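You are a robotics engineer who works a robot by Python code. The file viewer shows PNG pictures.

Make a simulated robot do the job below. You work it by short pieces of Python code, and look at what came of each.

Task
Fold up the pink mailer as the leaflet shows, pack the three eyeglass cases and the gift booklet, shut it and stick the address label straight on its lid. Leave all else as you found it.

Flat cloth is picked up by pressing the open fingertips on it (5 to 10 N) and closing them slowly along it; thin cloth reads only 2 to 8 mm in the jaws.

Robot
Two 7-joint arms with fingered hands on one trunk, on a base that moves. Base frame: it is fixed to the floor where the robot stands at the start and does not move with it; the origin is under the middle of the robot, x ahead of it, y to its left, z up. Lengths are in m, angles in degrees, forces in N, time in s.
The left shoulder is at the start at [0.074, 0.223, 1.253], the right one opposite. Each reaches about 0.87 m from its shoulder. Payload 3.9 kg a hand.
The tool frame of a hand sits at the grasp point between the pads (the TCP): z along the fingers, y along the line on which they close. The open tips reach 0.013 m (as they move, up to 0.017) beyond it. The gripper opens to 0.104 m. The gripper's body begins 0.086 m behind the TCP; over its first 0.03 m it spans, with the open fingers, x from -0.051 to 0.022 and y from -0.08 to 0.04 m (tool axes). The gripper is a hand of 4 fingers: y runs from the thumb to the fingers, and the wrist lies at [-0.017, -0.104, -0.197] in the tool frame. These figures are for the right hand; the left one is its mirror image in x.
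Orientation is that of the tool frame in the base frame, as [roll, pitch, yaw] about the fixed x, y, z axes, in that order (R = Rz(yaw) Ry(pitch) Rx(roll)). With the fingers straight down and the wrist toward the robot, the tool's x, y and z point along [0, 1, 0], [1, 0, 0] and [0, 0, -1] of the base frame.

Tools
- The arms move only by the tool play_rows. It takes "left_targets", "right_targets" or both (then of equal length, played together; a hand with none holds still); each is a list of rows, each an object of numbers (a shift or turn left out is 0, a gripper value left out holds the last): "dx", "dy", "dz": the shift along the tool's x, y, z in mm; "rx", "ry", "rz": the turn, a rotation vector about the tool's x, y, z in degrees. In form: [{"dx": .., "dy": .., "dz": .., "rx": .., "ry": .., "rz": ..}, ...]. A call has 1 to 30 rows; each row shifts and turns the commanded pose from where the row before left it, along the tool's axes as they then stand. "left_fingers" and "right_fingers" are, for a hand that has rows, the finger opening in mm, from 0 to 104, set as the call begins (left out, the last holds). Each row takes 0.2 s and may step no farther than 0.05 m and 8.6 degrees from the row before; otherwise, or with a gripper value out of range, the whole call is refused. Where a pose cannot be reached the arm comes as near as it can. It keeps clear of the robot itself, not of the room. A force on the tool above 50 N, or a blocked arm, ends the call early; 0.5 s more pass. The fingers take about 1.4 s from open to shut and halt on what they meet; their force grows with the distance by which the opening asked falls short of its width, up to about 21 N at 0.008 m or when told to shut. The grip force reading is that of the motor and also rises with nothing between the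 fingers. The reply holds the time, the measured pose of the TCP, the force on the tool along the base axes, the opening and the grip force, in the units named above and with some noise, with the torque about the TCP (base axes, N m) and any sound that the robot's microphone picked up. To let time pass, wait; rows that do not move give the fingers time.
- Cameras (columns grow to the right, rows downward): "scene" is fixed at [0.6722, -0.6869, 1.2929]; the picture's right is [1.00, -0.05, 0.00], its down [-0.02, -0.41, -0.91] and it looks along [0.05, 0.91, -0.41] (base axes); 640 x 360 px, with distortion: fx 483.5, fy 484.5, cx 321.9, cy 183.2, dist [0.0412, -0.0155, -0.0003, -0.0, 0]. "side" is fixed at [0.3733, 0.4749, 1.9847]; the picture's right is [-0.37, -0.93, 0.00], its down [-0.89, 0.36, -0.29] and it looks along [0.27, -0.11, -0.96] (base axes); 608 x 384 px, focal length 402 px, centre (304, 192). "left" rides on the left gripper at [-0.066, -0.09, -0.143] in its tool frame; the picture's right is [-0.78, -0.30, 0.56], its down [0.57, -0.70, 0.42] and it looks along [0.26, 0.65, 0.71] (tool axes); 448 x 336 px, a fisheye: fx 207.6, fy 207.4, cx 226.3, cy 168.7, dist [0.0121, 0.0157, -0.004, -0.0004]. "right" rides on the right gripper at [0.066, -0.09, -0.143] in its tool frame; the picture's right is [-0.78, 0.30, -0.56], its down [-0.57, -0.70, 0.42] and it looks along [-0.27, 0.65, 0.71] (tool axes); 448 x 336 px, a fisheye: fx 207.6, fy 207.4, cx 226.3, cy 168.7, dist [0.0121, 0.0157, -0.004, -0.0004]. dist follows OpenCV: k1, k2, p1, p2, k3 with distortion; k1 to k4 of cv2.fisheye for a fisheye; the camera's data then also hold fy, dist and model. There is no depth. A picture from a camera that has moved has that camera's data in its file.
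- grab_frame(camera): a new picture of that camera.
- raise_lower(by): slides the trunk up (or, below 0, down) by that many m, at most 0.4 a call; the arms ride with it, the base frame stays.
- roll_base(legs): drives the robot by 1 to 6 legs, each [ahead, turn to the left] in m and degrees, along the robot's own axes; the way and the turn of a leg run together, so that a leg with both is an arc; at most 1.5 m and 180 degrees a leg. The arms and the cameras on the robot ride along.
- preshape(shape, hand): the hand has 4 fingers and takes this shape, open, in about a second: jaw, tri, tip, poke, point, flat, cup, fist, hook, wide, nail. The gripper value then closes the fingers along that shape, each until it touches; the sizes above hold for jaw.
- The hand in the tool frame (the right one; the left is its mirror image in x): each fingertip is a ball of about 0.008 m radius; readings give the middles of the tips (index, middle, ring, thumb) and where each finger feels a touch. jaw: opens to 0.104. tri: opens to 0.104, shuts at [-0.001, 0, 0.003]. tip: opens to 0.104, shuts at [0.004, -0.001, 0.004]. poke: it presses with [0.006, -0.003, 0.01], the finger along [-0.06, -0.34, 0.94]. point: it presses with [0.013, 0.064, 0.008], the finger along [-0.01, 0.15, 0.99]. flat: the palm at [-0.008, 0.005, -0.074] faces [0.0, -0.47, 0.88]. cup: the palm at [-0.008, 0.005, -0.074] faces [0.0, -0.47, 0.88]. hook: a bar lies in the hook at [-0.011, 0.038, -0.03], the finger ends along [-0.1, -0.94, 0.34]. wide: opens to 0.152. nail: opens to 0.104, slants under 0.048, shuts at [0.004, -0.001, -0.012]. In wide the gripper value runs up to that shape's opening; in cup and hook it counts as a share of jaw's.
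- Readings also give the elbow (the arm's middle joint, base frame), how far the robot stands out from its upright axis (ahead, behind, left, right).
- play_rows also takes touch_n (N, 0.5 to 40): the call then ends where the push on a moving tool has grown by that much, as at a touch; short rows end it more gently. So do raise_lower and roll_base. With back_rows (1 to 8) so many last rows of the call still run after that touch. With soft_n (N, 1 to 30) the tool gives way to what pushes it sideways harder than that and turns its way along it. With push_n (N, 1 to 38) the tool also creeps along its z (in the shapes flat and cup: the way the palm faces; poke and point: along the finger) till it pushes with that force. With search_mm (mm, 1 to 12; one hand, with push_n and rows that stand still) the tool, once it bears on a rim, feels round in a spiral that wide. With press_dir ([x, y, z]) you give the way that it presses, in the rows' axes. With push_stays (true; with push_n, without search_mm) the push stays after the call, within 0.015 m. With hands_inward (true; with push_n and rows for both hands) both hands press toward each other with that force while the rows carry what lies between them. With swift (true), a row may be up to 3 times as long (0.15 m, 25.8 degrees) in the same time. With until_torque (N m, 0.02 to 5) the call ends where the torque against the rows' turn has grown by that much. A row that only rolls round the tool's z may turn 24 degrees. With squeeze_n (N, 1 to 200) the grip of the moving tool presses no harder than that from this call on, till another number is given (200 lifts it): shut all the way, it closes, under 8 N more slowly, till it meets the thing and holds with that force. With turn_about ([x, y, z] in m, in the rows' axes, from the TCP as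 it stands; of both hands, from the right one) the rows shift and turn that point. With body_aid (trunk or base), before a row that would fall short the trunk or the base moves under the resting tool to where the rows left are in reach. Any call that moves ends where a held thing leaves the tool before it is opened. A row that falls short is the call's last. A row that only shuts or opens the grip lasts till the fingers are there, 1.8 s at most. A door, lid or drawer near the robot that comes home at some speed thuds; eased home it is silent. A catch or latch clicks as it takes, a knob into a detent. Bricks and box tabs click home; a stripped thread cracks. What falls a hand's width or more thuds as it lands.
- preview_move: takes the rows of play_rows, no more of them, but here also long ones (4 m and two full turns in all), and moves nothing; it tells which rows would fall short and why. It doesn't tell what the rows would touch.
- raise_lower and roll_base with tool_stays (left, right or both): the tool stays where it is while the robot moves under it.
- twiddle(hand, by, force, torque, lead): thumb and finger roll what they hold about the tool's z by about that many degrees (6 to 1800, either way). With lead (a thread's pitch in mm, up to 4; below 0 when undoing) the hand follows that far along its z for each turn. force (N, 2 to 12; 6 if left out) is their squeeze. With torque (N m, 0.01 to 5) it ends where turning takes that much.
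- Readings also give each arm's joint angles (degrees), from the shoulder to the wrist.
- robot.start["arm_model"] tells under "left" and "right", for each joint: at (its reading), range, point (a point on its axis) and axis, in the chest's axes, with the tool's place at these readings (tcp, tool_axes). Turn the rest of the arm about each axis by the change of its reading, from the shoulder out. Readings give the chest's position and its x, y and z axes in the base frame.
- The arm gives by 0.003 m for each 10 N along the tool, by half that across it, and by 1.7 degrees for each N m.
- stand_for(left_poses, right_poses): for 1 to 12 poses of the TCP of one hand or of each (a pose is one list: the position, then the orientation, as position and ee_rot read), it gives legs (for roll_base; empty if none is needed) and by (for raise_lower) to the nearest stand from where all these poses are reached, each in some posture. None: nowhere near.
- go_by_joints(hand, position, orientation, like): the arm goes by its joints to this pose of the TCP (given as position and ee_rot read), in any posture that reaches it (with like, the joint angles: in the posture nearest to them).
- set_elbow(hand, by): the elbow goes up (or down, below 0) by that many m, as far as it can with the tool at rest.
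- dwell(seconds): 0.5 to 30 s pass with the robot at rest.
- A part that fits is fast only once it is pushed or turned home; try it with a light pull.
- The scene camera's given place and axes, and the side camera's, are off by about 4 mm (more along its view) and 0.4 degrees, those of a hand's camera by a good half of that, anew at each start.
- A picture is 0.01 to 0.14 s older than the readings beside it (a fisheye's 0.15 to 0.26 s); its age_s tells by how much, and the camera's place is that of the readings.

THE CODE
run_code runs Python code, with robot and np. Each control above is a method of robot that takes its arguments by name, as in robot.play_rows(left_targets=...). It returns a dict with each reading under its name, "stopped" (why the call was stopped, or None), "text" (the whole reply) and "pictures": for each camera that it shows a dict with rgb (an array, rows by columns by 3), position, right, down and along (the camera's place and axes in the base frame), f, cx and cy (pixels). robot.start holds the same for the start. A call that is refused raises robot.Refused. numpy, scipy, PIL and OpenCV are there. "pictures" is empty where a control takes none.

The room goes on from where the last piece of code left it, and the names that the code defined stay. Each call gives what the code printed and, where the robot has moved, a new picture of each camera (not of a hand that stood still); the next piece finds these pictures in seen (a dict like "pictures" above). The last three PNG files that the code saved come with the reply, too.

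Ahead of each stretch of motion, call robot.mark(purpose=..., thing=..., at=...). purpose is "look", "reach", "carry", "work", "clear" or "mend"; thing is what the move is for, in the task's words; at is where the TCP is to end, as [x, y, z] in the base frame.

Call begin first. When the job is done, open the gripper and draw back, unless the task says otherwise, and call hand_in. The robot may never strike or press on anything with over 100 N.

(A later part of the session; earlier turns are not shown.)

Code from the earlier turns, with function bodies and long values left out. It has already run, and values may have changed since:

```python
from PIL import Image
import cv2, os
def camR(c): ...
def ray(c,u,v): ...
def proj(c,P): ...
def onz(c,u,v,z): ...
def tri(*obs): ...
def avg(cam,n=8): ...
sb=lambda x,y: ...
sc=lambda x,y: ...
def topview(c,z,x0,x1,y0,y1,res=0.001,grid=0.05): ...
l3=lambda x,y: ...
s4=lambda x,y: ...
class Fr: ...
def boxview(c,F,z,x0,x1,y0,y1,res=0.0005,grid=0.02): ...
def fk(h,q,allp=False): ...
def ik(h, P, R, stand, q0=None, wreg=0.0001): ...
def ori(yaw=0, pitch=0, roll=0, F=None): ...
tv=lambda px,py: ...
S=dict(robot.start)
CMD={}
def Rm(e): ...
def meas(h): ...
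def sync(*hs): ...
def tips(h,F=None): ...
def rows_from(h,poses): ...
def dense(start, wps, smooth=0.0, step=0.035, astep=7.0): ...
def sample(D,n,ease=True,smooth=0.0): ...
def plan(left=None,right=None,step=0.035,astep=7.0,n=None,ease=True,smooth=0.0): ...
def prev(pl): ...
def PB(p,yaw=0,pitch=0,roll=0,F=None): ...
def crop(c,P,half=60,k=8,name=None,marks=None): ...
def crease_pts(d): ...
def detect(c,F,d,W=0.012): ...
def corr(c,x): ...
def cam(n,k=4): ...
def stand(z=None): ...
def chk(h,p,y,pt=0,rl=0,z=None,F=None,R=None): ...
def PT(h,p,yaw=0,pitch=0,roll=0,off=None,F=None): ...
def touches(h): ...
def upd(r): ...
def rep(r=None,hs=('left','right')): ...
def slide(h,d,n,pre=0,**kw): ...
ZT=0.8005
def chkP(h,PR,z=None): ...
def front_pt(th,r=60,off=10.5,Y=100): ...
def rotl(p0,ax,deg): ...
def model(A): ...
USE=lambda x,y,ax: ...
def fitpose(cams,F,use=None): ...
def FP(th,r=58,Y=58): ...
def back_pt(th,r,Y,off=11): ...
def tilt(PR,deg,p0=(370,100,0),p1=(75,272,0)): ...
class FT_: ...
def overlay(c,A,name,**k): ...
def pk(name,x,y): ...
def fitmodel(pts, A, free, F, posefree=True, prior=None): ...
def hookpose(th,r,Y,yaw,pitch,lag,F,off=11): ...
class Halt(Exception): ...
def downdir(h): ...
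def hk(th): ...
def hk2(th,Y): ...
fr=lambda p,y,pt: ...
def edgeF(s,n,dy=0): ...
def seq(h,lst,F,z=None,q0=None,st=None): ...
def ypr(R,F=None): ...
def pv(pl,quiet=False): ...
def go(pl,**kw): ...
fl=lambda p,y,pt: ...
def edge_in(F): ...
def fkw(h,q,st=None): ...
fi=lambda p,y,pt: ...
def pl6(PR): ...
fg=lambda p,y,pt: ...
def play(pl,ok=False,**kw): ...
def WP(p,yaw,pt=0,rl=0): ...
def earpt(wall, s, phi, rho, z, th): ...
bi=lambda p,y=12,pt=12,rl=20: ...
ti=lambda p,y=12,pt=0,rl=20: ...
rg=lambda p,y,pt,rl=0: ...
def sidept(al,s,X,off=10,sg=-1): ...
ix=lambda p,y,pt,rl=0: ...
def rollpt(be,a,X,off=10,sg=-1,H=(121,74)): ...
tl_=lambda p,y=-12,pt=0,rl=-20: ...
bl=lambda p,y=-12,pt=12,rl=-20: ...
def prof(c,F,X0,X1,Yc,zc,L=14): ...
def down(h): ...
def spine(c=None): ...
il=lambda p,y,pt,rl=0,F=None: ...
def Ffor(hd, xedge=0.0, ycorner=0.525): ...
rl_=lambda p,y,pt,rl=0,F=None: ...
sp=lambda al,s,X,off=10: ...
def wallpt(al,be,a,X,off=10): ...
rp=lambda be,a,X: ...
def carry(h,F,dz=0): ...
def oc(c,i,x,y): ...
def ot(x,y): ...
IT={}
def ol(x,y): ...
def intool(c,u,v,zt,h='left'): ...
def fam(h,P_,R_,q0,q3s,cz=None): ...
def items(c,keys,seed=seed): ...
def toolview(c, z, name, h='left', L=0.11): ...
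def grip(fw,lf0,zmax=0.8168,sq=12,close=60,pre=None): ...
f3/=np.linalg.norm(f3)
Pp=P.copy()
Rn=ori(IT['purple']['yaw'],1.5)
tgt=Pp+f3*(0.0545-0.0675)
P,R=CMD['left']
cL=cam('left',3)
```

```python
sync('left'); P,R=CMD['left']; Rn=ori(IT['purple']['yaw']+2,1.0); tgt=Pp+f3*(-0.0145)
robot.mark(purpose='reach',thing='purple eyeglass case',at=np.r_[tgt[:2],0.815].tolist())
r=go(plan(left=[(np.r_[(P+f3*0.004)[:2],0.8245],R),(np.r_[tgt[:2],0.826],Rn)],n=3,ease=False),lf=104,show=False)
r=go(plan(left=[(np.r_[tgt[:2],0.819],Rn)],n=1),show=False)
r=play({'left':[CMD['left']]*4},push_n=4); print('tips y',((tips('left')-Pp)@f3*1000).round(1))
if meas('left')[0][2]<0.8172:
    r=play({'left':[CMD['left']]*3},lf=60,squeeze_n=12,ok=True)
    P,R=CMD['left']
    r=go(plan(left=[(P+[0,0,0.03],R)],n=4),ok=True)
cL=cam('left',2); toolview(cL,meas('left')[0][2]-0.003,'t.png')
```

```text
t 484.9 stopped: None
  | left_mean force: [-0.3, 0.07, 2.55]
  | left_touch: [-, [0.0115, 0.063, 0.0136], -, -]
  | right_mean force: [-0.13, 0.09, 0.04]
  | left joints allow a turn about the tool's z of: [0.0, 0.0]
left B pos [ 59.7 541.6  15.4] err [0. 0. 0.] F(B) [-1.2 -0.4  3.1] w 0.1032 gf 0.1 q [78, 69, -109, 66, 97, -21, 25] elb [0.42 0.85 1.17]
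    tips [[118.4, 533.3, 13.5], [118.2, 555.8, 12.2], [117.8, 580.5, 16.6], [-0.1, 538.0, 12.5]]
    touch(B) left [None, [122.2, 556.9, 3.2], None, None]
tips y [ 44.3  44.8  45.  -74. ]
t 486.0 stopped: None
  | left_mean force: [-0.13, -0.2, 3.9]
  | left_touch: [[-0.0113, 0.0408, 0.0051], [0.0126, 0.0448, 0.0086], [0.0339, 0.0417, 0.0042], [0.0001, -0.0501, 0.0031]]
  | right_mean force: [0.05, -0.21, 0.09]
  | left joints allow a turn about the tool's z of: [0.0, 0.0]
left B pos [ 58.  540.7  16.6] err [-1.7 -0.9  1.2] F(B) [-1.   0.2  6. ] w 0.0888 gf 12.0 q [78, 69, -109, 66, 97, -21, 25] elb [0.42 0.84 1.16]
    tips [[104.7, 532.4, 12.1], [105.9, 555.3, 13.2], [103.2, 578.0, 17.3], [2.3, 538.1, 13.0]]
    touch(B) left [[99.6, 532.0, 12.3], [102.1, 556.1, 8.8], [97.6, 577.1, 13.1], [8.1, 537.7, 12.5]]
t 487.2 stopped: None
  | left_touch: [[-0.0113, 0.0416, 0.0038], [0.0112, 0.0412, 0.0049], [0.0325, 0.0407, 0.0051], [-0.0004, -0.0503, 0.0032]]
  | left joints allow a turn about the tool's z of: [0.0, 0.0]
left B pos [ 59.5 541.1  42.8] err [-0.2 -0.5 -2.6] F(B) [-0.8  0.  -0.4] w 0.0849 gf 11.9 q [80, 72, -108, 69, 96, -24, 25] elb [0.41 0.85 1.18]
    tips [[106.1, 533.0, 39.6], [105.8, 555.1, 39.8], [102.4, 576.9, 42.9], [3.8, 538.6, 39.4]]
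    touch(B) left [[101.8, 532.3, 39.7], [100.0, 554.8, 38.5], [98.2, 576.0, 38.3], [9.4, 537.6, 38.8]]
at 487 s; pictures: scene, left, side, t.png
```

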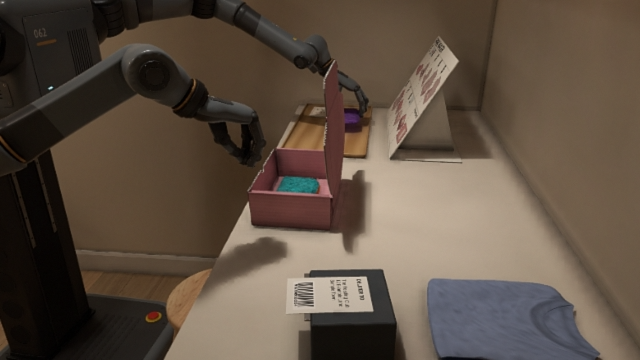

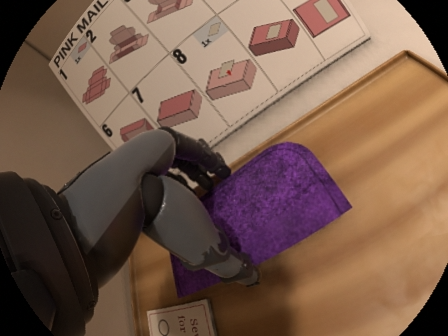

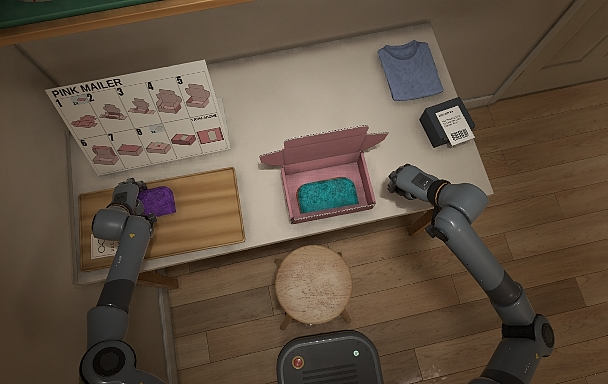

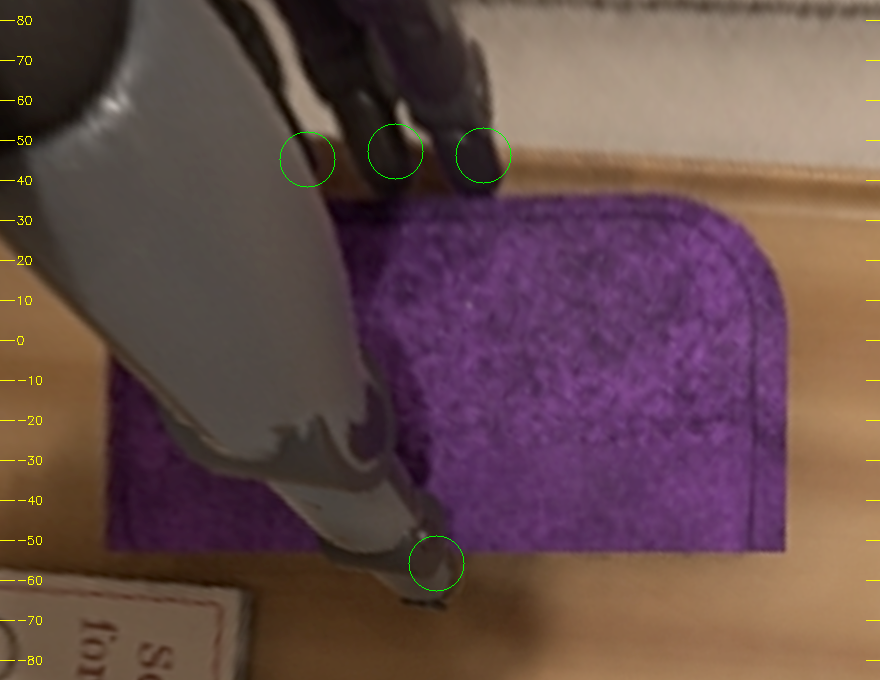

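```python
sync('left'); P,R=CMD['left']
wl=[(P+np.array([-0.025,-0.04,0.035]),R),PB((-10,200,120),0,1.5),PB((-7,30,118),0,1.5),PB((-2,2,98),0,1.5),PB((-1,2,70),0,1.5),PB((-1,2,33),0,1.5)]
pl=plan(left=wl,step=0.036,smooth=0.6)
robot.mark(purpose='carry',thing='purple eyeglass case',at=wl[-1][0].tolist())
r=go(pl,ok=True)
items(cam('side',4),['booklet'])
if S['left_gripper_force']>8 and not r['stopped']:
    robot.mark(purpose='clear',thing='purple eyeglass case',at=PB((-3,0,100))[0].tolist())
    r=go(plan(left=[PB((-3,2,33),0,1.5)],n=2,ease=False),lf=98,ok=True,show=False); print(r['stopped'])
    t=IT['booklet']; c0=t['c']
    wl=[PB((-3,3,100),0,1.5),PB((-16,170,118),0,1.5),WP([c0[0]-0.01,c0[1]-0.09,0.885],t['yaw'],1.5),WP([*c0,0.845],t['yaw'],1.5)]
    robot.mark(purpose='reach',thing='gift booklet',at=[*t['c'],0.815])
    pl=plan(left=wl,step=0.04,smooth=0.7)
    if pv(pl):
        r=play({'left':pl['left'][:4]},show=False,ok=True); r=play({'left':pl['left'][4:]},lf=88)
        cL=cam('left',3); toolview(cL,0.8095,'t.png')
```

```text
t 491.6 stopped: None
  | left_touch: [[-0.0109, 0.0399, 0.0046], [0.0113, 0.0404, 0.0051], [0.0328, 0.0415, 0.0064], [0.0001, -0.0514, 0.0039]]
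  | left joints allow a turn about the tool's z of: [40.0, -60.0]
left B pos [-0.2  3.6 35.8] err [0.8 1.6 2.8] F(B) [-0.7  0.1  0.4] w 0.0855 gf 12.5 q [92, 26, -106, 81, 55, -55, 98] elb [0.47 0.63 1.17]
    tips [[44.7, -7.2, 31.9], [45.6, 14.6, 33.0], [44.7, 36.8, 36.2], [-57.1, 4.6, 32.5]]
    touch(B) left [[39.9, -7.2, 32.1], [40.3, 15.0, 31.6], [41.4, 36.5, 30.3], [-51.5, 3.5, 30.7]]
booklet [0.7687 0.9379] -11.9 72.9 104.3
None
20 rows; every row is in reach
t 497.3 stopped: None
  | left joints allow a turn about the tool's z of: [30.0, 0.0]
left B pos [-39.2 658.9  45.7] err [-2.1 -2.1  1.2] F(B) [-0.7 -0.  -0.1] w 0.0903 gf 0.1 q [74, 88, -102, 71, 125, -26, -16] elb [0.35 0.91 1.19]
    tips [[5.5, 647.0, 39.9], [13.1, 668.9, 42.5], [13.2, 692.3, 47.1], [-91.9, 660.6, 41.4]]
at 497 s; pictures: scene, left, side, t.png
```

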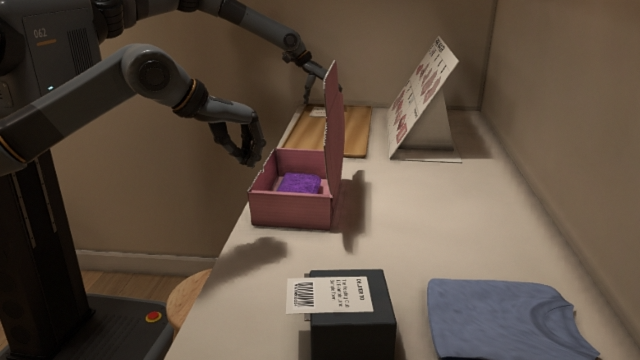

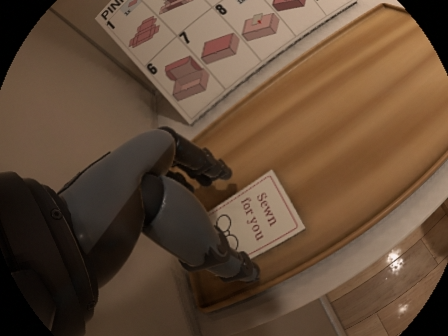

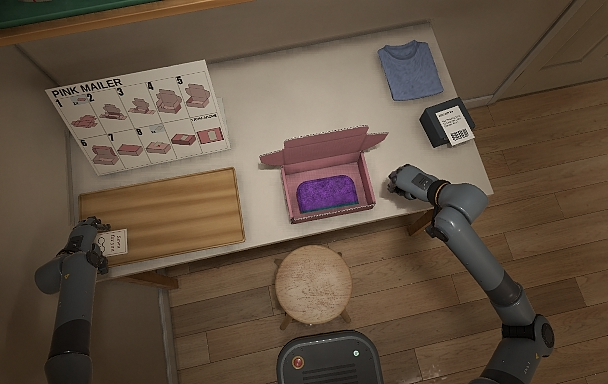

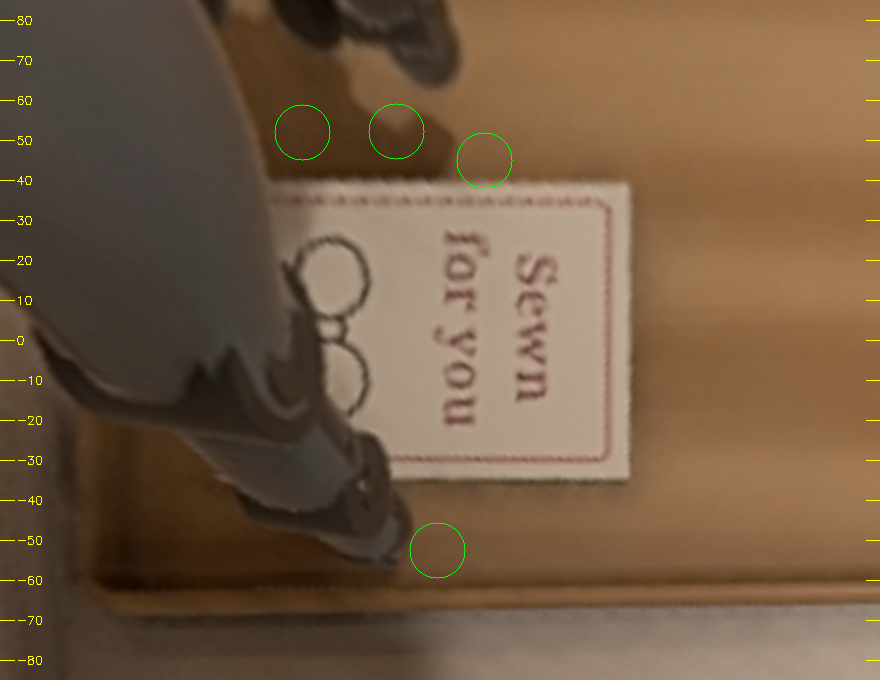

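```python
def grip(fw,lf0,zmax=0.8168,sq=12,close=60,lat=0):
    sync('left'); P,R=CMD['left']; f=R[:,1].copy(); f[2]=0; f/=np.linalg.norm(f); Q=P+f*fw/1000+np.array([-f[1],f[0],0])*lat/1000
    r=go(plan(left=[(np.r_[Q[:2],0.832],R),(np.r_[Q[:2],0.817],R)],n=3,ease=False),lf=lf0,show=False)
    r=play({'left':[CMD['left']]*3},push_n=3.5)
    if meas('left')[0][2]>zmax: raise Halt('tips not down')
    r=play({'left':[CMD['left']]*3},lf=close,squeeze_n=sq,ok=True)
    P,R=CMD['left']
    r=go(plan(left=[(P+[0,0,0.008],R),(P+[0,0,0.03],R)],n=4),ok=True); return r
r=grip(4,94,sq=9,close=50,lat=4)
cL=cam('left',2); toolview(cL,meas('left')[0][2]-0.005,'t.png')
```

```text
t 499.5 stopped: None
  | left_mean force: [0.31, 0.42, 3.07]
  | left_touch: [-, -, -, [-0.0006, -0.056, 0.0101]]
  | right_mean force: [0.19, -0.06, 0.23]
  | left joints allow a turn about the tool's z of: [20.0, 0.0]
left B pos [-35.1 664.   15.4] err [0. 0. 0.] F(B) [0.9 0.3 2.1] w 0.0949 gf 0.0 q [69, 83, -100, 64, 131, -25, -22] elb [0.37 0.9  1.17]
    tips [[18.4, 650.7, 12.3], [19.7, 673.6, 14.5], [21.0, 697.0, 16.5], [-91.3, 664.8, 11.9]]
    touch(B) left [None, None, None, [-90.8, 664.4, 4.0]]
t 500.5 stopped: None
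  | left_mean force: [-0.66, 0.21, 4.09]
  | left_touch: [[-0.0098, 0.0338, 0.0077], [0.0106, 0.0326, 0.0075], [0.037, 0.033, 0.0088], [-0.0005, -0.0444, 0.0092]]
  | right_mean force: [0.03, 0.14, 0.09]
  | left joints allow a turn about the tool's z of: [20.0, 0.0]
left B pos [-35.3 664.   17. ] err [-0.2  0.1  1.6] F(B) [-1.3  0.2  6.4] w 0.0657 gf 4.9 q [69, 84, -100, 64, 130, -25, -22] elb [0.37 0.9  1.17]
    tips [[3.8, 653.1, 13.8], [2.3, 674.3, 14.1], [-2.3, 695.4, 16.2], [-81.1, 664.9, 13.0]]
    touch(B) left [[-1.5, 653.6, 10.0], [-2.3, 674.0, 10.2], [-1.4, 700.4, 8.8], [-79.5, 664.3, 6.9]]
t 501.7 stopped: stopped in row 4 (left hand): the held thing left the tool; the commanded pose is now the measured one
  | left joints allow a turn about the tool's z of: [30.0, 0.0]
  | stopped in row 4 (left hand): the held thing left the tool; the commanded pose is now the measured one
left B pos [-34.  663.9  31.3] err [0. 0. 0.] F(B) [1.  0.2 0.3] w 0.0428 gf 9.1 q [71, 85, -101, 66, 128, -26, -20] elb [0.36 0.9  1.18]
    tips [[-5.3, 654.0, 29.0], [-2.9, 674.3, 29.0], [-1.0, 695.2, 30.5], [-60.4, 664.3, 27.9]]
at 502 s; pictures: scene, left, side, t.png
```

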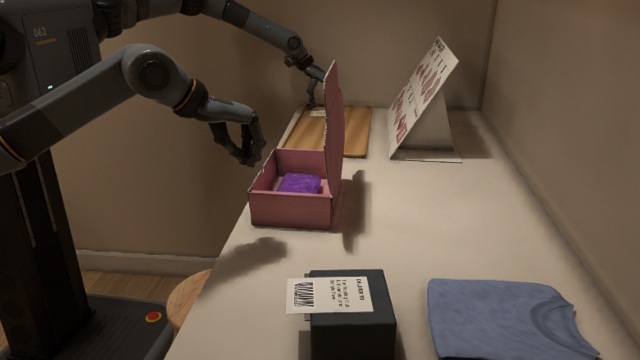

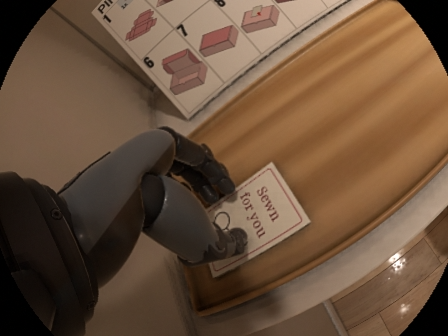

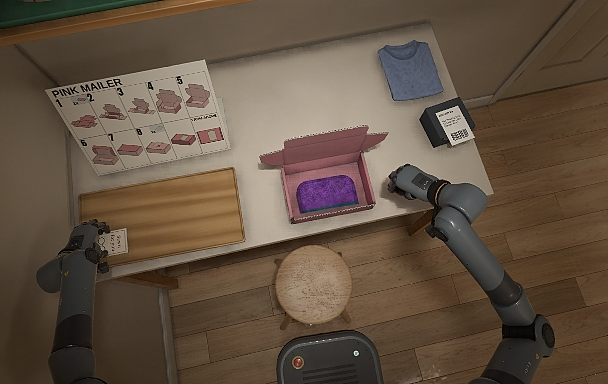

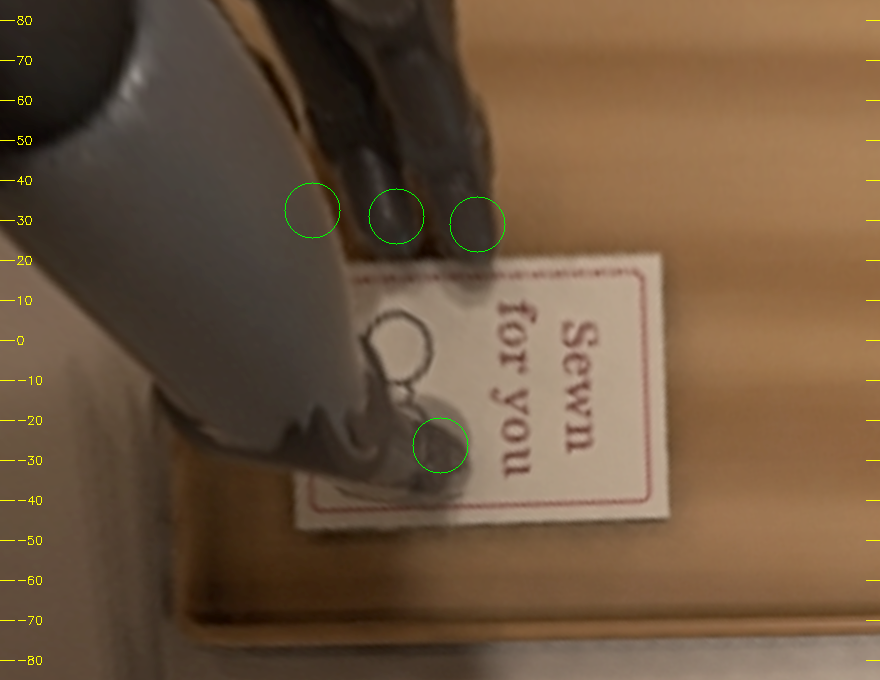

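```python
robot.mark(purpose='mend',thing='gift booklet',at=np.r_[meas('left')[0][:2],0.815].tolist())
r=upd(robot.preshape(shape='tri',hand='left')); sync('left'); rep(r,('left',)); print(np.array(S['left_fingertips']))
cL=cam('left',3); toolview(cL,0.8105,'t.png')
```

```text
t 503.0 stopped: None
left B pos [-34.5 662.2  31.8] err [0. 0. 0.] F(B) [0.3 0.8 0.4] w 0.0996 gf 0.0 q [71, 85, -101, 66, 128, -26, -20] elb [0.36 0.9  1.18]
    tips [[24.7, 649.3, 31.2], [24.3, 671.7, 29.8], [-42.1, 692.0, 82.8], [-93.1, 663.7, 28.5]]
[[-0.0118  0.0594  0.002 ]
 [ 0.0106  0.0586  0.0033]
 [ 0.0296 -0.007  -0.0512]
 [ 0.0005 -0.0587  0.002 ]]
at 503 s; pictures: scene, left, side, t.png
```

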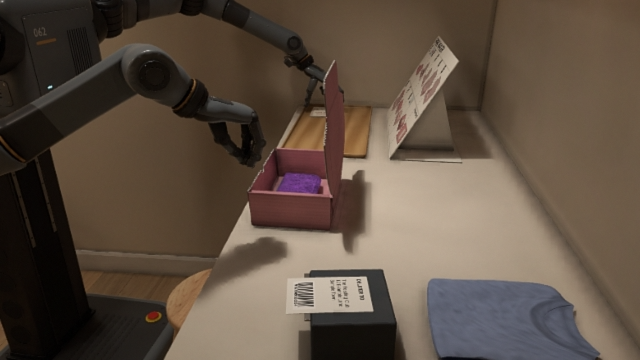

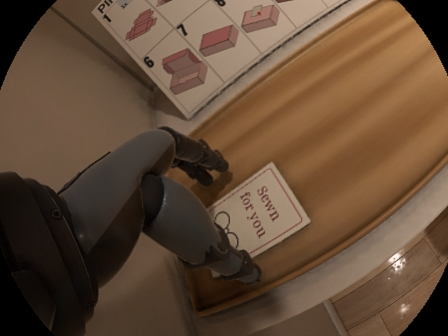

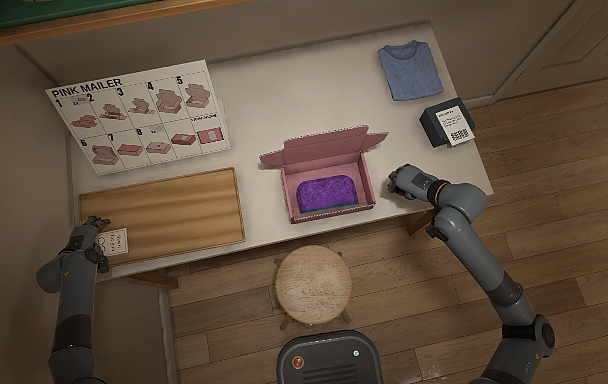

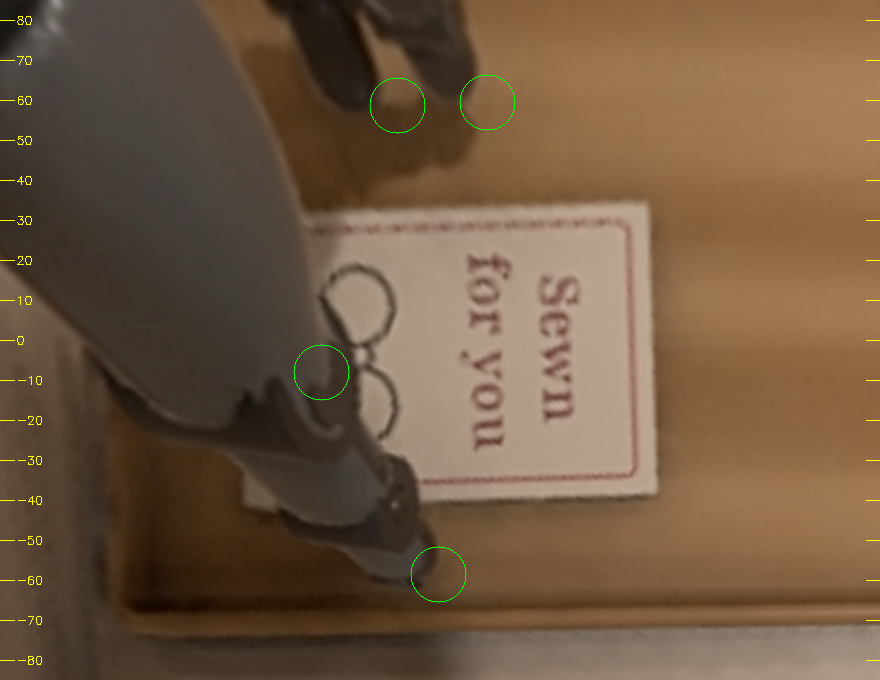

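```python
P,R=CMD['left']; f=R[:,1].copy(); f[2]=0; f/=np.linalg.norm(f); Q=P-f*0.003
yw=np.degrees(np.arctan2(f[1],f[0]))+1.8; Rn=ori(yw,0.5)
r=go(plan(left=[(np.r_[Q[:2],0.8175],Rn)],n=3,ease=False),lf=88,show=False)
r=play({'left':[CMD['left']]*3},push_n=4)
r=play({'left':[CMD['left']]*5},lf=55,squeeze_n=3,push_n=4,ok=True); print(np.array(S['left_fingertips']))
```

```text
t 504.8 stopped: None
  | left_mean force: [0.15, 0.32, 1.54]
  | left_touch: [-, [0.0107, 0.052, 0.012], -, [-0.0019, -0.0557, 0.0096]]
  | right_mean force: [-0.08, -0.19, -0.16]
  | left joints allow a turn about the tool's z of: [30.0, 0.0]
left B pos [-36.7 665.1  16.2] err [0. 0. 0.] F(B) [0.4 0.4 3.8] w 0.0848 gf 0.0 q [70, 84, -103, 67, 126, -23, -17] elb [0.36 0.9  1.17]
    tips [[15.2, 653.9, 13.4], [15.3, 676.5, 13.7], [-45.2, 695.7, 70.5], [-89.7, 664.3, 12.2]]
    touch(B) left [None, [15.4, 676.4, 5.2], None, [-92.2, 662.7, 5.6]]
t 505.9 stopped: None
  | left_mean force: [-0.99, 0.15, 4.74]
  | left_touch: [[-0.0097, 0.0343, 0.0087], [0.0107, 0.0349, 0.0081], -, [-0.0005, -0.043, 0.0087]]
  | right_mean force: [-0.15, 0.07, -0.1]
  | left joints allow a turn about the tool's z of: [30.0, 0.0]
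left B pos [-37.2 665.3  16.4] err [0. 0. 0.] F(B) [-0.7 -0.1  4.2] w 0.0664 gf 3.0 q [71, 84, -103, 67, 126, -24, -16] elb [0.37 0.9  1.18]
    tips [[3.0, 655.3, 12.9], [2.7, 677.1, 13.7], [-45.3, 695.2, 74.9], [-81.0, 664.6, 13.5]]
    touch(B) left [[-2.7, 656.0, 8.1], [-2.4, 676.5, 8.8], None, [-80.1, 664.3, 7.2]]
[[-0.0105  0.0401  0.0039]
 [ 0.0113  0.04    0.0032]
 [ 0.0303 -0.007  -0.0584]
 [-0.0002 -0.0438  0.0024]]
at 506 s; pictures: scene, left, side
```

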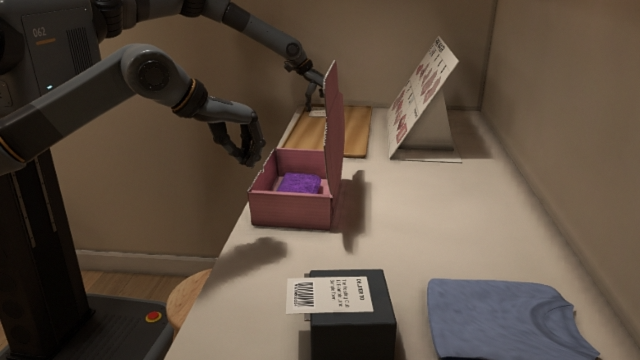

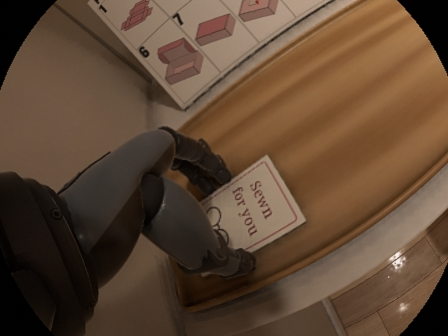

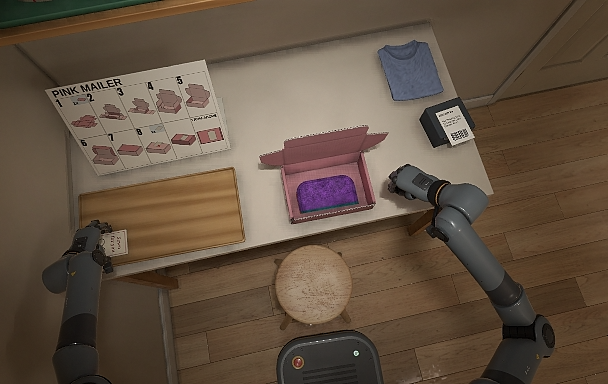

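```python
P,R=CMD['left']
robot.mark(purpose='carry',thing='gift booklet',at=(P+[0,0,0.012]).tolist())
r=play({'left':[(P+[0,0,z/1000],R) for z in (1,2.5,4.5,8,12)]},ok=True); print(np.array(S['left_fingertips']))
cL=cam('left',2); Image.fromarray(cv2.resize((255*(cL['rgb']/255.)**0.7).astype(np.uint8)[120:310,150:340],None,fx=5,fy=5,interpolation=cv2.INTER_CUBIC)).save('l.png')
```

```text
t 507.6 stopped: stopped in row 5 (left hand): the held thing left the tool; the commanded pose is now the measured one
  | left joints allow a turn about the tool's z of: [30.0, 0.0]
  | stopped in row 5 (left hand): the held thing left the tool; the commanded pose is now the measured one
left B pos [-35.4 666.7  24.3] err [0. 0. 0.] F(B) [-0.4  0.6  0.5] w 0.0542 gf 0.1 q [71, 85, -102, 67, 126, -25, -16] elb [0.36 0.9  1.18]
    tips [[-0.3, 657.1, 20.8], [-0.2, 677.8, 22.0], [-43.8, 696.2, 78.7], [-71.1, 666.6, 20.0]]
[[-0.01    0.0349  0.004 ]
 [ 0.0107  0.0353  0.0028]
 [ 0.0298 -0.0073 -0.0544]
 [ 0.0003 -0.0358  0.0038]]
at 508 s; pictures: scene, left, side, l.png
```

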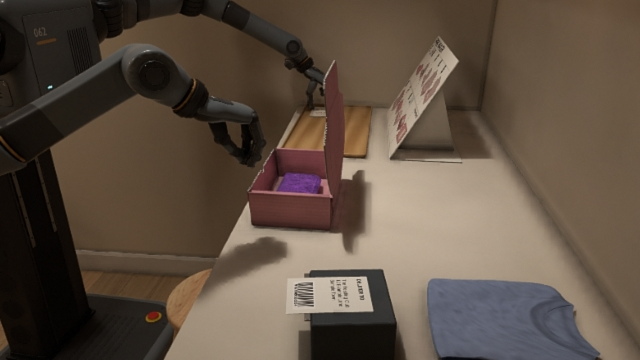

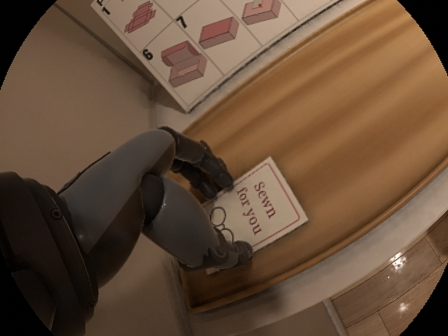

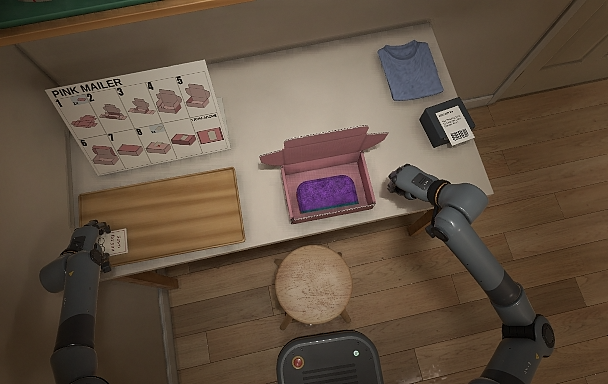

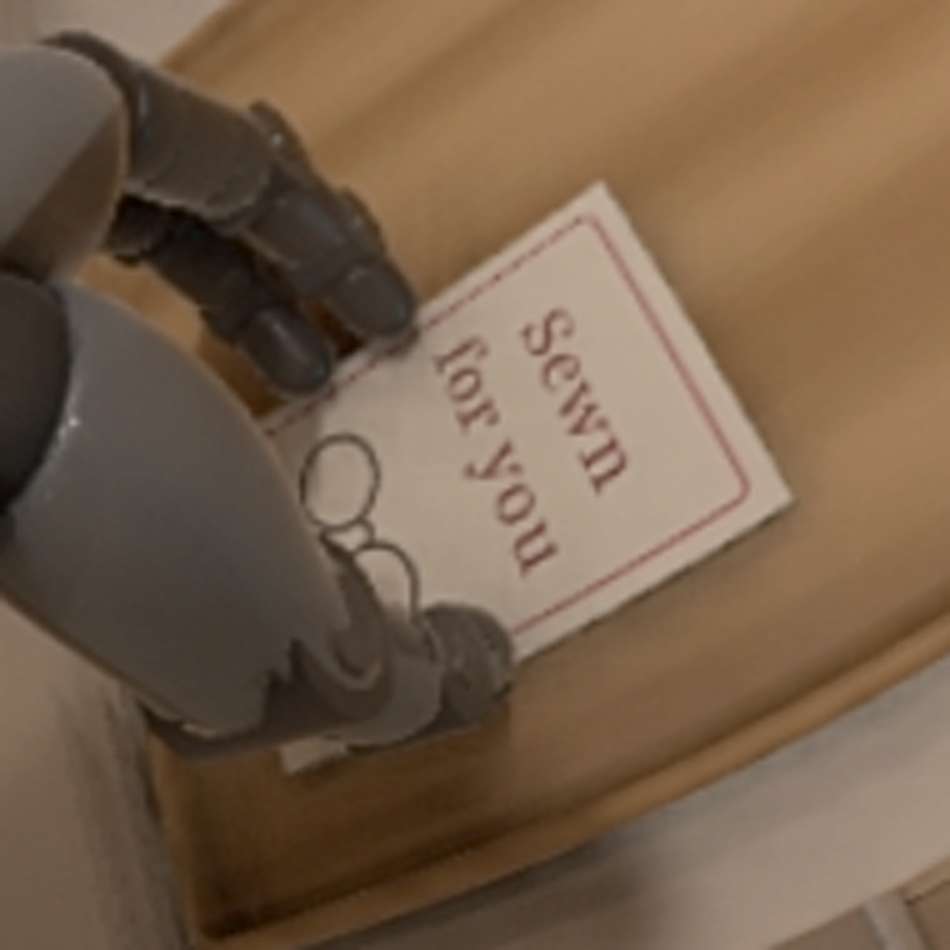

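```python
sync('left'); cL=cam('left',4); toolview(cL,0.809,'t.png')
P,R=CMD['left']; print(P,ypr(R,Fr(0,0,0,ZT)))
for yw,c in ((80,(0.768,0.938)),(-100,(0.755,0.85))):
    pl=plan(left=[WP([P[0],P[1],0.85],-10+0.2*(yw+10),1),WP([*c,0.85],yw,1),WP([*c,0.816],yw,1)]); print(yw); pv(pl)
    for q0 in ([24,53,5,66,55,-65,-15],S['left_joint angles']):
        q,e,ea,pts=ik('left',*WP([*c,0.816],yw,1),stand(),np.array(q0,float)); print('  ',q.round(),round(e*1000,1),round(ea,1),pts[3].round(2))
```

```text
[0.7714 0.9431 0.8248] (np.float64(-10.1), np.float64(0.8), np.float64(0.2))
80
15 rows; every row is in reach
   [ 36.  41.  -9.  54.   4. -89.  86.] 0.0 0.0 [0.39 0.8  0.99]
   [  82.   68. -121.   67.   79.  -63.  119.] 0.0 0.0 [0.42 0.84 1.18]
-100
15 rows; left hand would fall short: row 9, 10, 11, 12, 13, 14 (row 9: the arm is stretched; short by 0.007 m and 6.0 degrees; no clear posture reaches the last pose from here; it does with the base 0.1 m ahead and 0.0 to the left and the trunk moved by -0.15; it does with the tool turned by [17.0, -25.0, 0.0] degrees about the base axes; with body_aid the robot looks for a place from which the rows are in reach)
   [  59.   51.  -27.   21.   91.  -95. -110.] 17.8 5.7 [0.44 0.8  1.09]
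   [  59.   51.  -28.   21.   92.  -95. -110.] 17.8 5.7 [0.44 0.8  1.09]
at 508 s; pictures: scene, side, t.png
```

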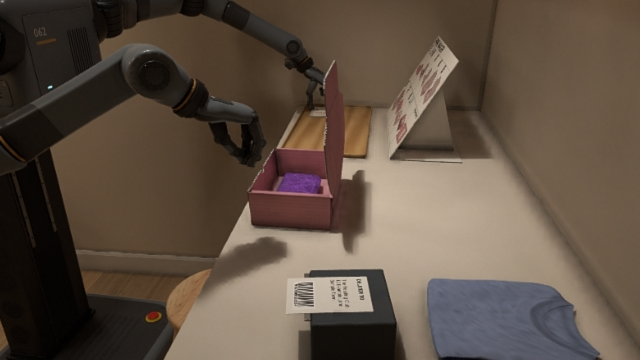

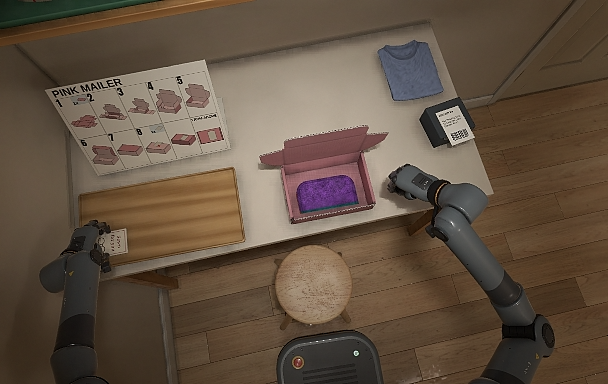

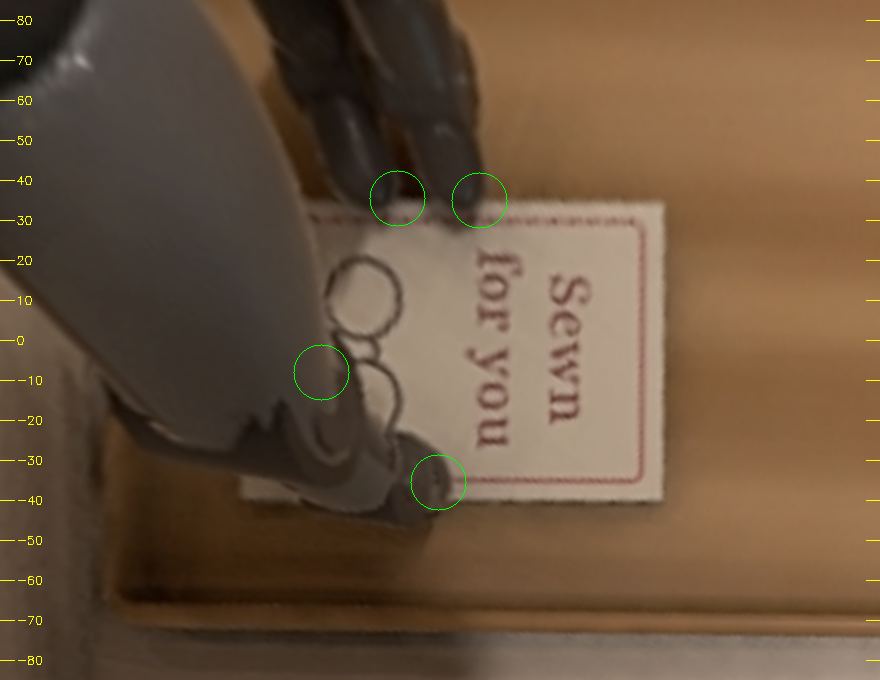

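```python
cb=np.array([0.7682,0.9404]); yb=79.9; lx=np.array([-np.sin(np.radians(yb)),np.cos(np.radians(yb))]); g=cb+lx*0.012
robot.mark(purpose='mend',thing='gift booklet',at=[*g,0.815])
r=go(plan(left=[WP([P[0],P[1]-0.003,0.842],5,1),WP([0.765,0.938,0.848],25,1)],astep=8),show=False)
r=upd(robot.preshape(shape='wide',hand='left')); sync('left')
r=go(plan(left=[WP([*g,0.843],yb,0.5)],astep=8),lf=118)
cL=cam('left',3); toolview(cL,0.809,'t.png'); print(np.array(S['left_fingertips']))
```

```text
t 512.4 stopped: None
  | left joints allow a turn about the tool's z of: [70.0, -30.0]
left B pos [-50.6 662.8  43.4] err [-0.6 -0.5  0.9] F(B) [ 0.1  0.2 -0.4] w 0.1198 gf 0.1 q [82, 74, -116, 72, 75, -67, 118] elb [0.41 0.86 1.19]
    tips [[-39.0, 728.5, 45.7], [-63.3, 730.0, 44.4], [-87.0, 728.3, 48.9], [-49.2, 595.2, 45.6]]
[[-0.0128  0.0655 -0.0017]
 [ 0.0114  0.0675 -0.0002]
 [ 0.0352  0.0663 -0.0046]
 [-0.0001 -0.0675 -0.0029]]
at 512 s; pictures: scene, left, side, t.png
```

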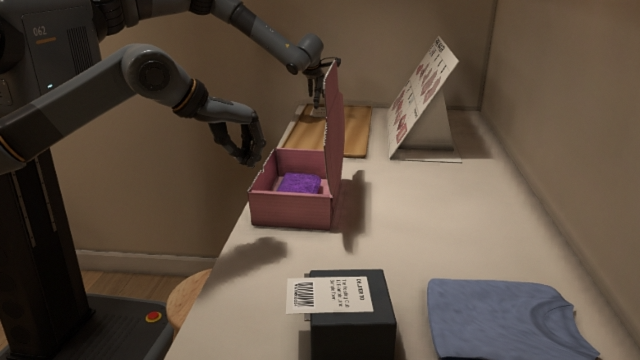

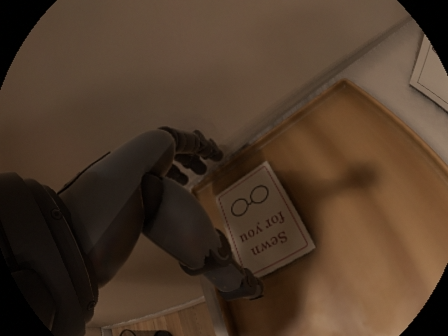

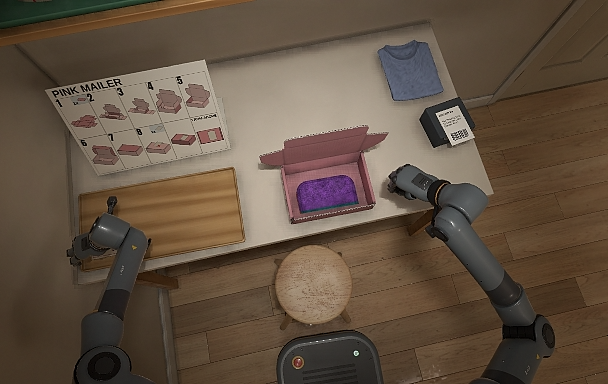

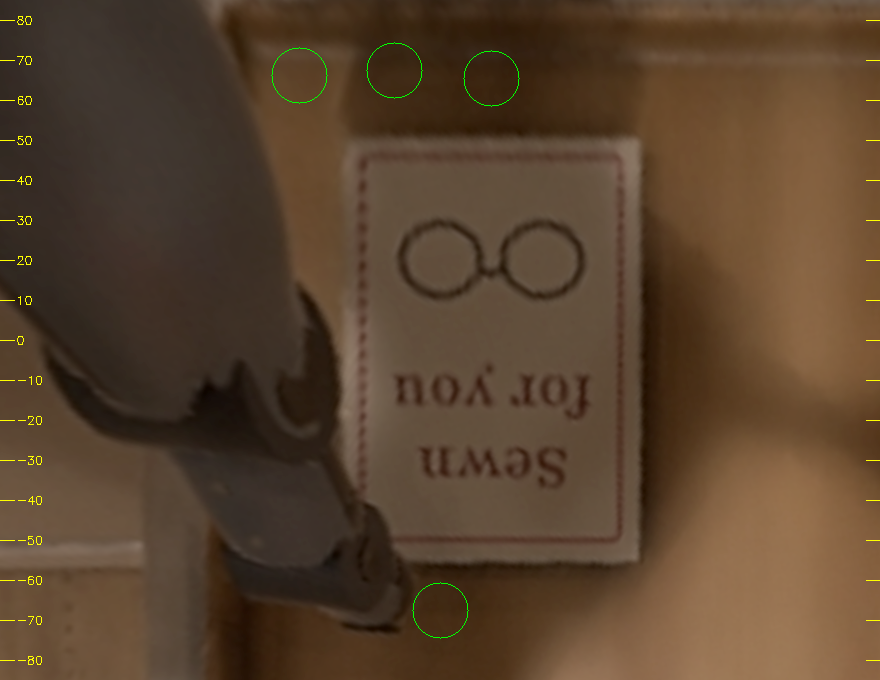

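```python
sync('left'); P,R=CMD['left']; f=R[:,1].copy(); f[2]=0; f/=np.linalg.norm(f); Q=P-f*0.003; Rn=ori(yb,1.7)
r=go(plan(left=[(np.r_[Q[:2],0.828],Rn),(np.r_[Q[:2],0.815],Rn)],n=4),lf=114,hold=1)
```

```text
t 513.9 stopped: None
  | left joints allow a turn about the tool's z of: [70.0, -30.0]
left B pos [-51.6 660.   12.6] err [-1.1  0.3 -1.9] F(B) [-1.   0.2  0.7] w 0.1168 gf 0.0 q [79, 72, -116, 72, 73, -65, 121] elb [0.41 0.86 1.18]
    tips [[-39.1, 723.1, 16.3], [-62.8, 724.6, 13.7], [-87.3, 724.9, 17.9], [-51.0, 594.7, 12.7]]
at 514 s; pictures: scene, left, side
```

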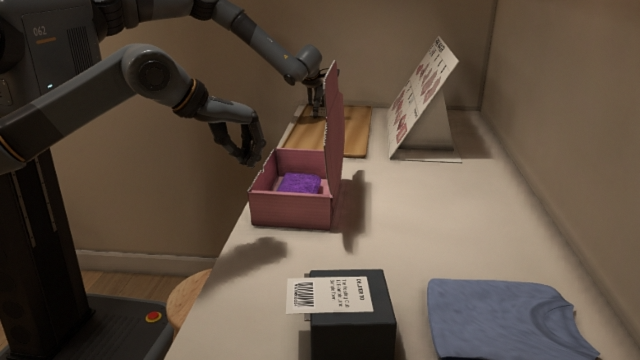

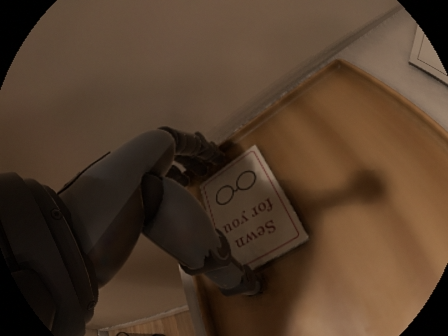

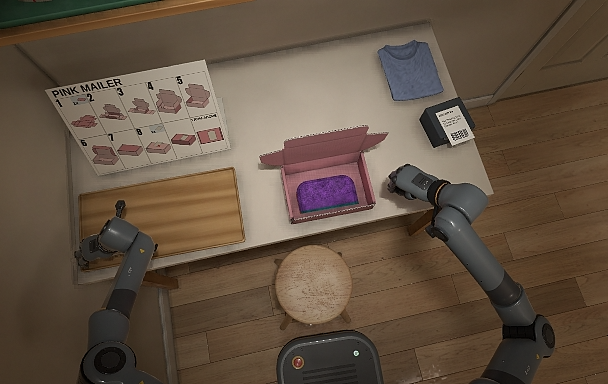

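```python
cl=cam('left'); cs=cam('side'); cc=cam('scene')
Image.fromarray(cl['rgb']).resize((896,672),Image.BICUBIC).save('a.png')
Image.fromarray(cs['rgb']).resize((1216,768),Image.BICUBIC).save('b.png')
Image.fromarray(cc['rgb']).resize((1280,720),Image.BICUBIC).save('c.png')
rep()
print(S['left_fingertips'])
```

```text
left B pos [-51.6 660.   12.6] err [-1.1  0.3 -1.9] F(B) [-1.   0.2  0.7] w 0.1168 gf 0.0 q [79, 72, -116, 72, 73, -65, 121] elb [0.41 0.86 1.18]
    tips [[-39.1, 723.1, 16.3], [-62.8, 724.6, 13.7], [-87.3, 724.9, 17.9], [-51.0, 594.7, 12.7]]
right B pos [ -75.1 -164.5  163.2] err [ 1.4 -0.  -0.6] F(B) [ 0.7 -1.6  0.8] w 0.0001 gf 20.9 q [24, 53, -12, 115, 65, -68, 0] elb [0.13 0.01 1.  ]
    tips [[-74.6, -156.0, 160.5], [-66.1, -171.4, 160.1], [-55.7, -187.3, 164.2], [-75.1, -166.1, 162.0]]
[[-0.013, 0.0631, -0.0016], [0.0107, 0.0647, 0.0011], [0.0352, 0.0653, -0.0031], [-0.0001, -0.0653, -0.0023]]
at 514 s; pictures: a.png, b.png, c.png
```

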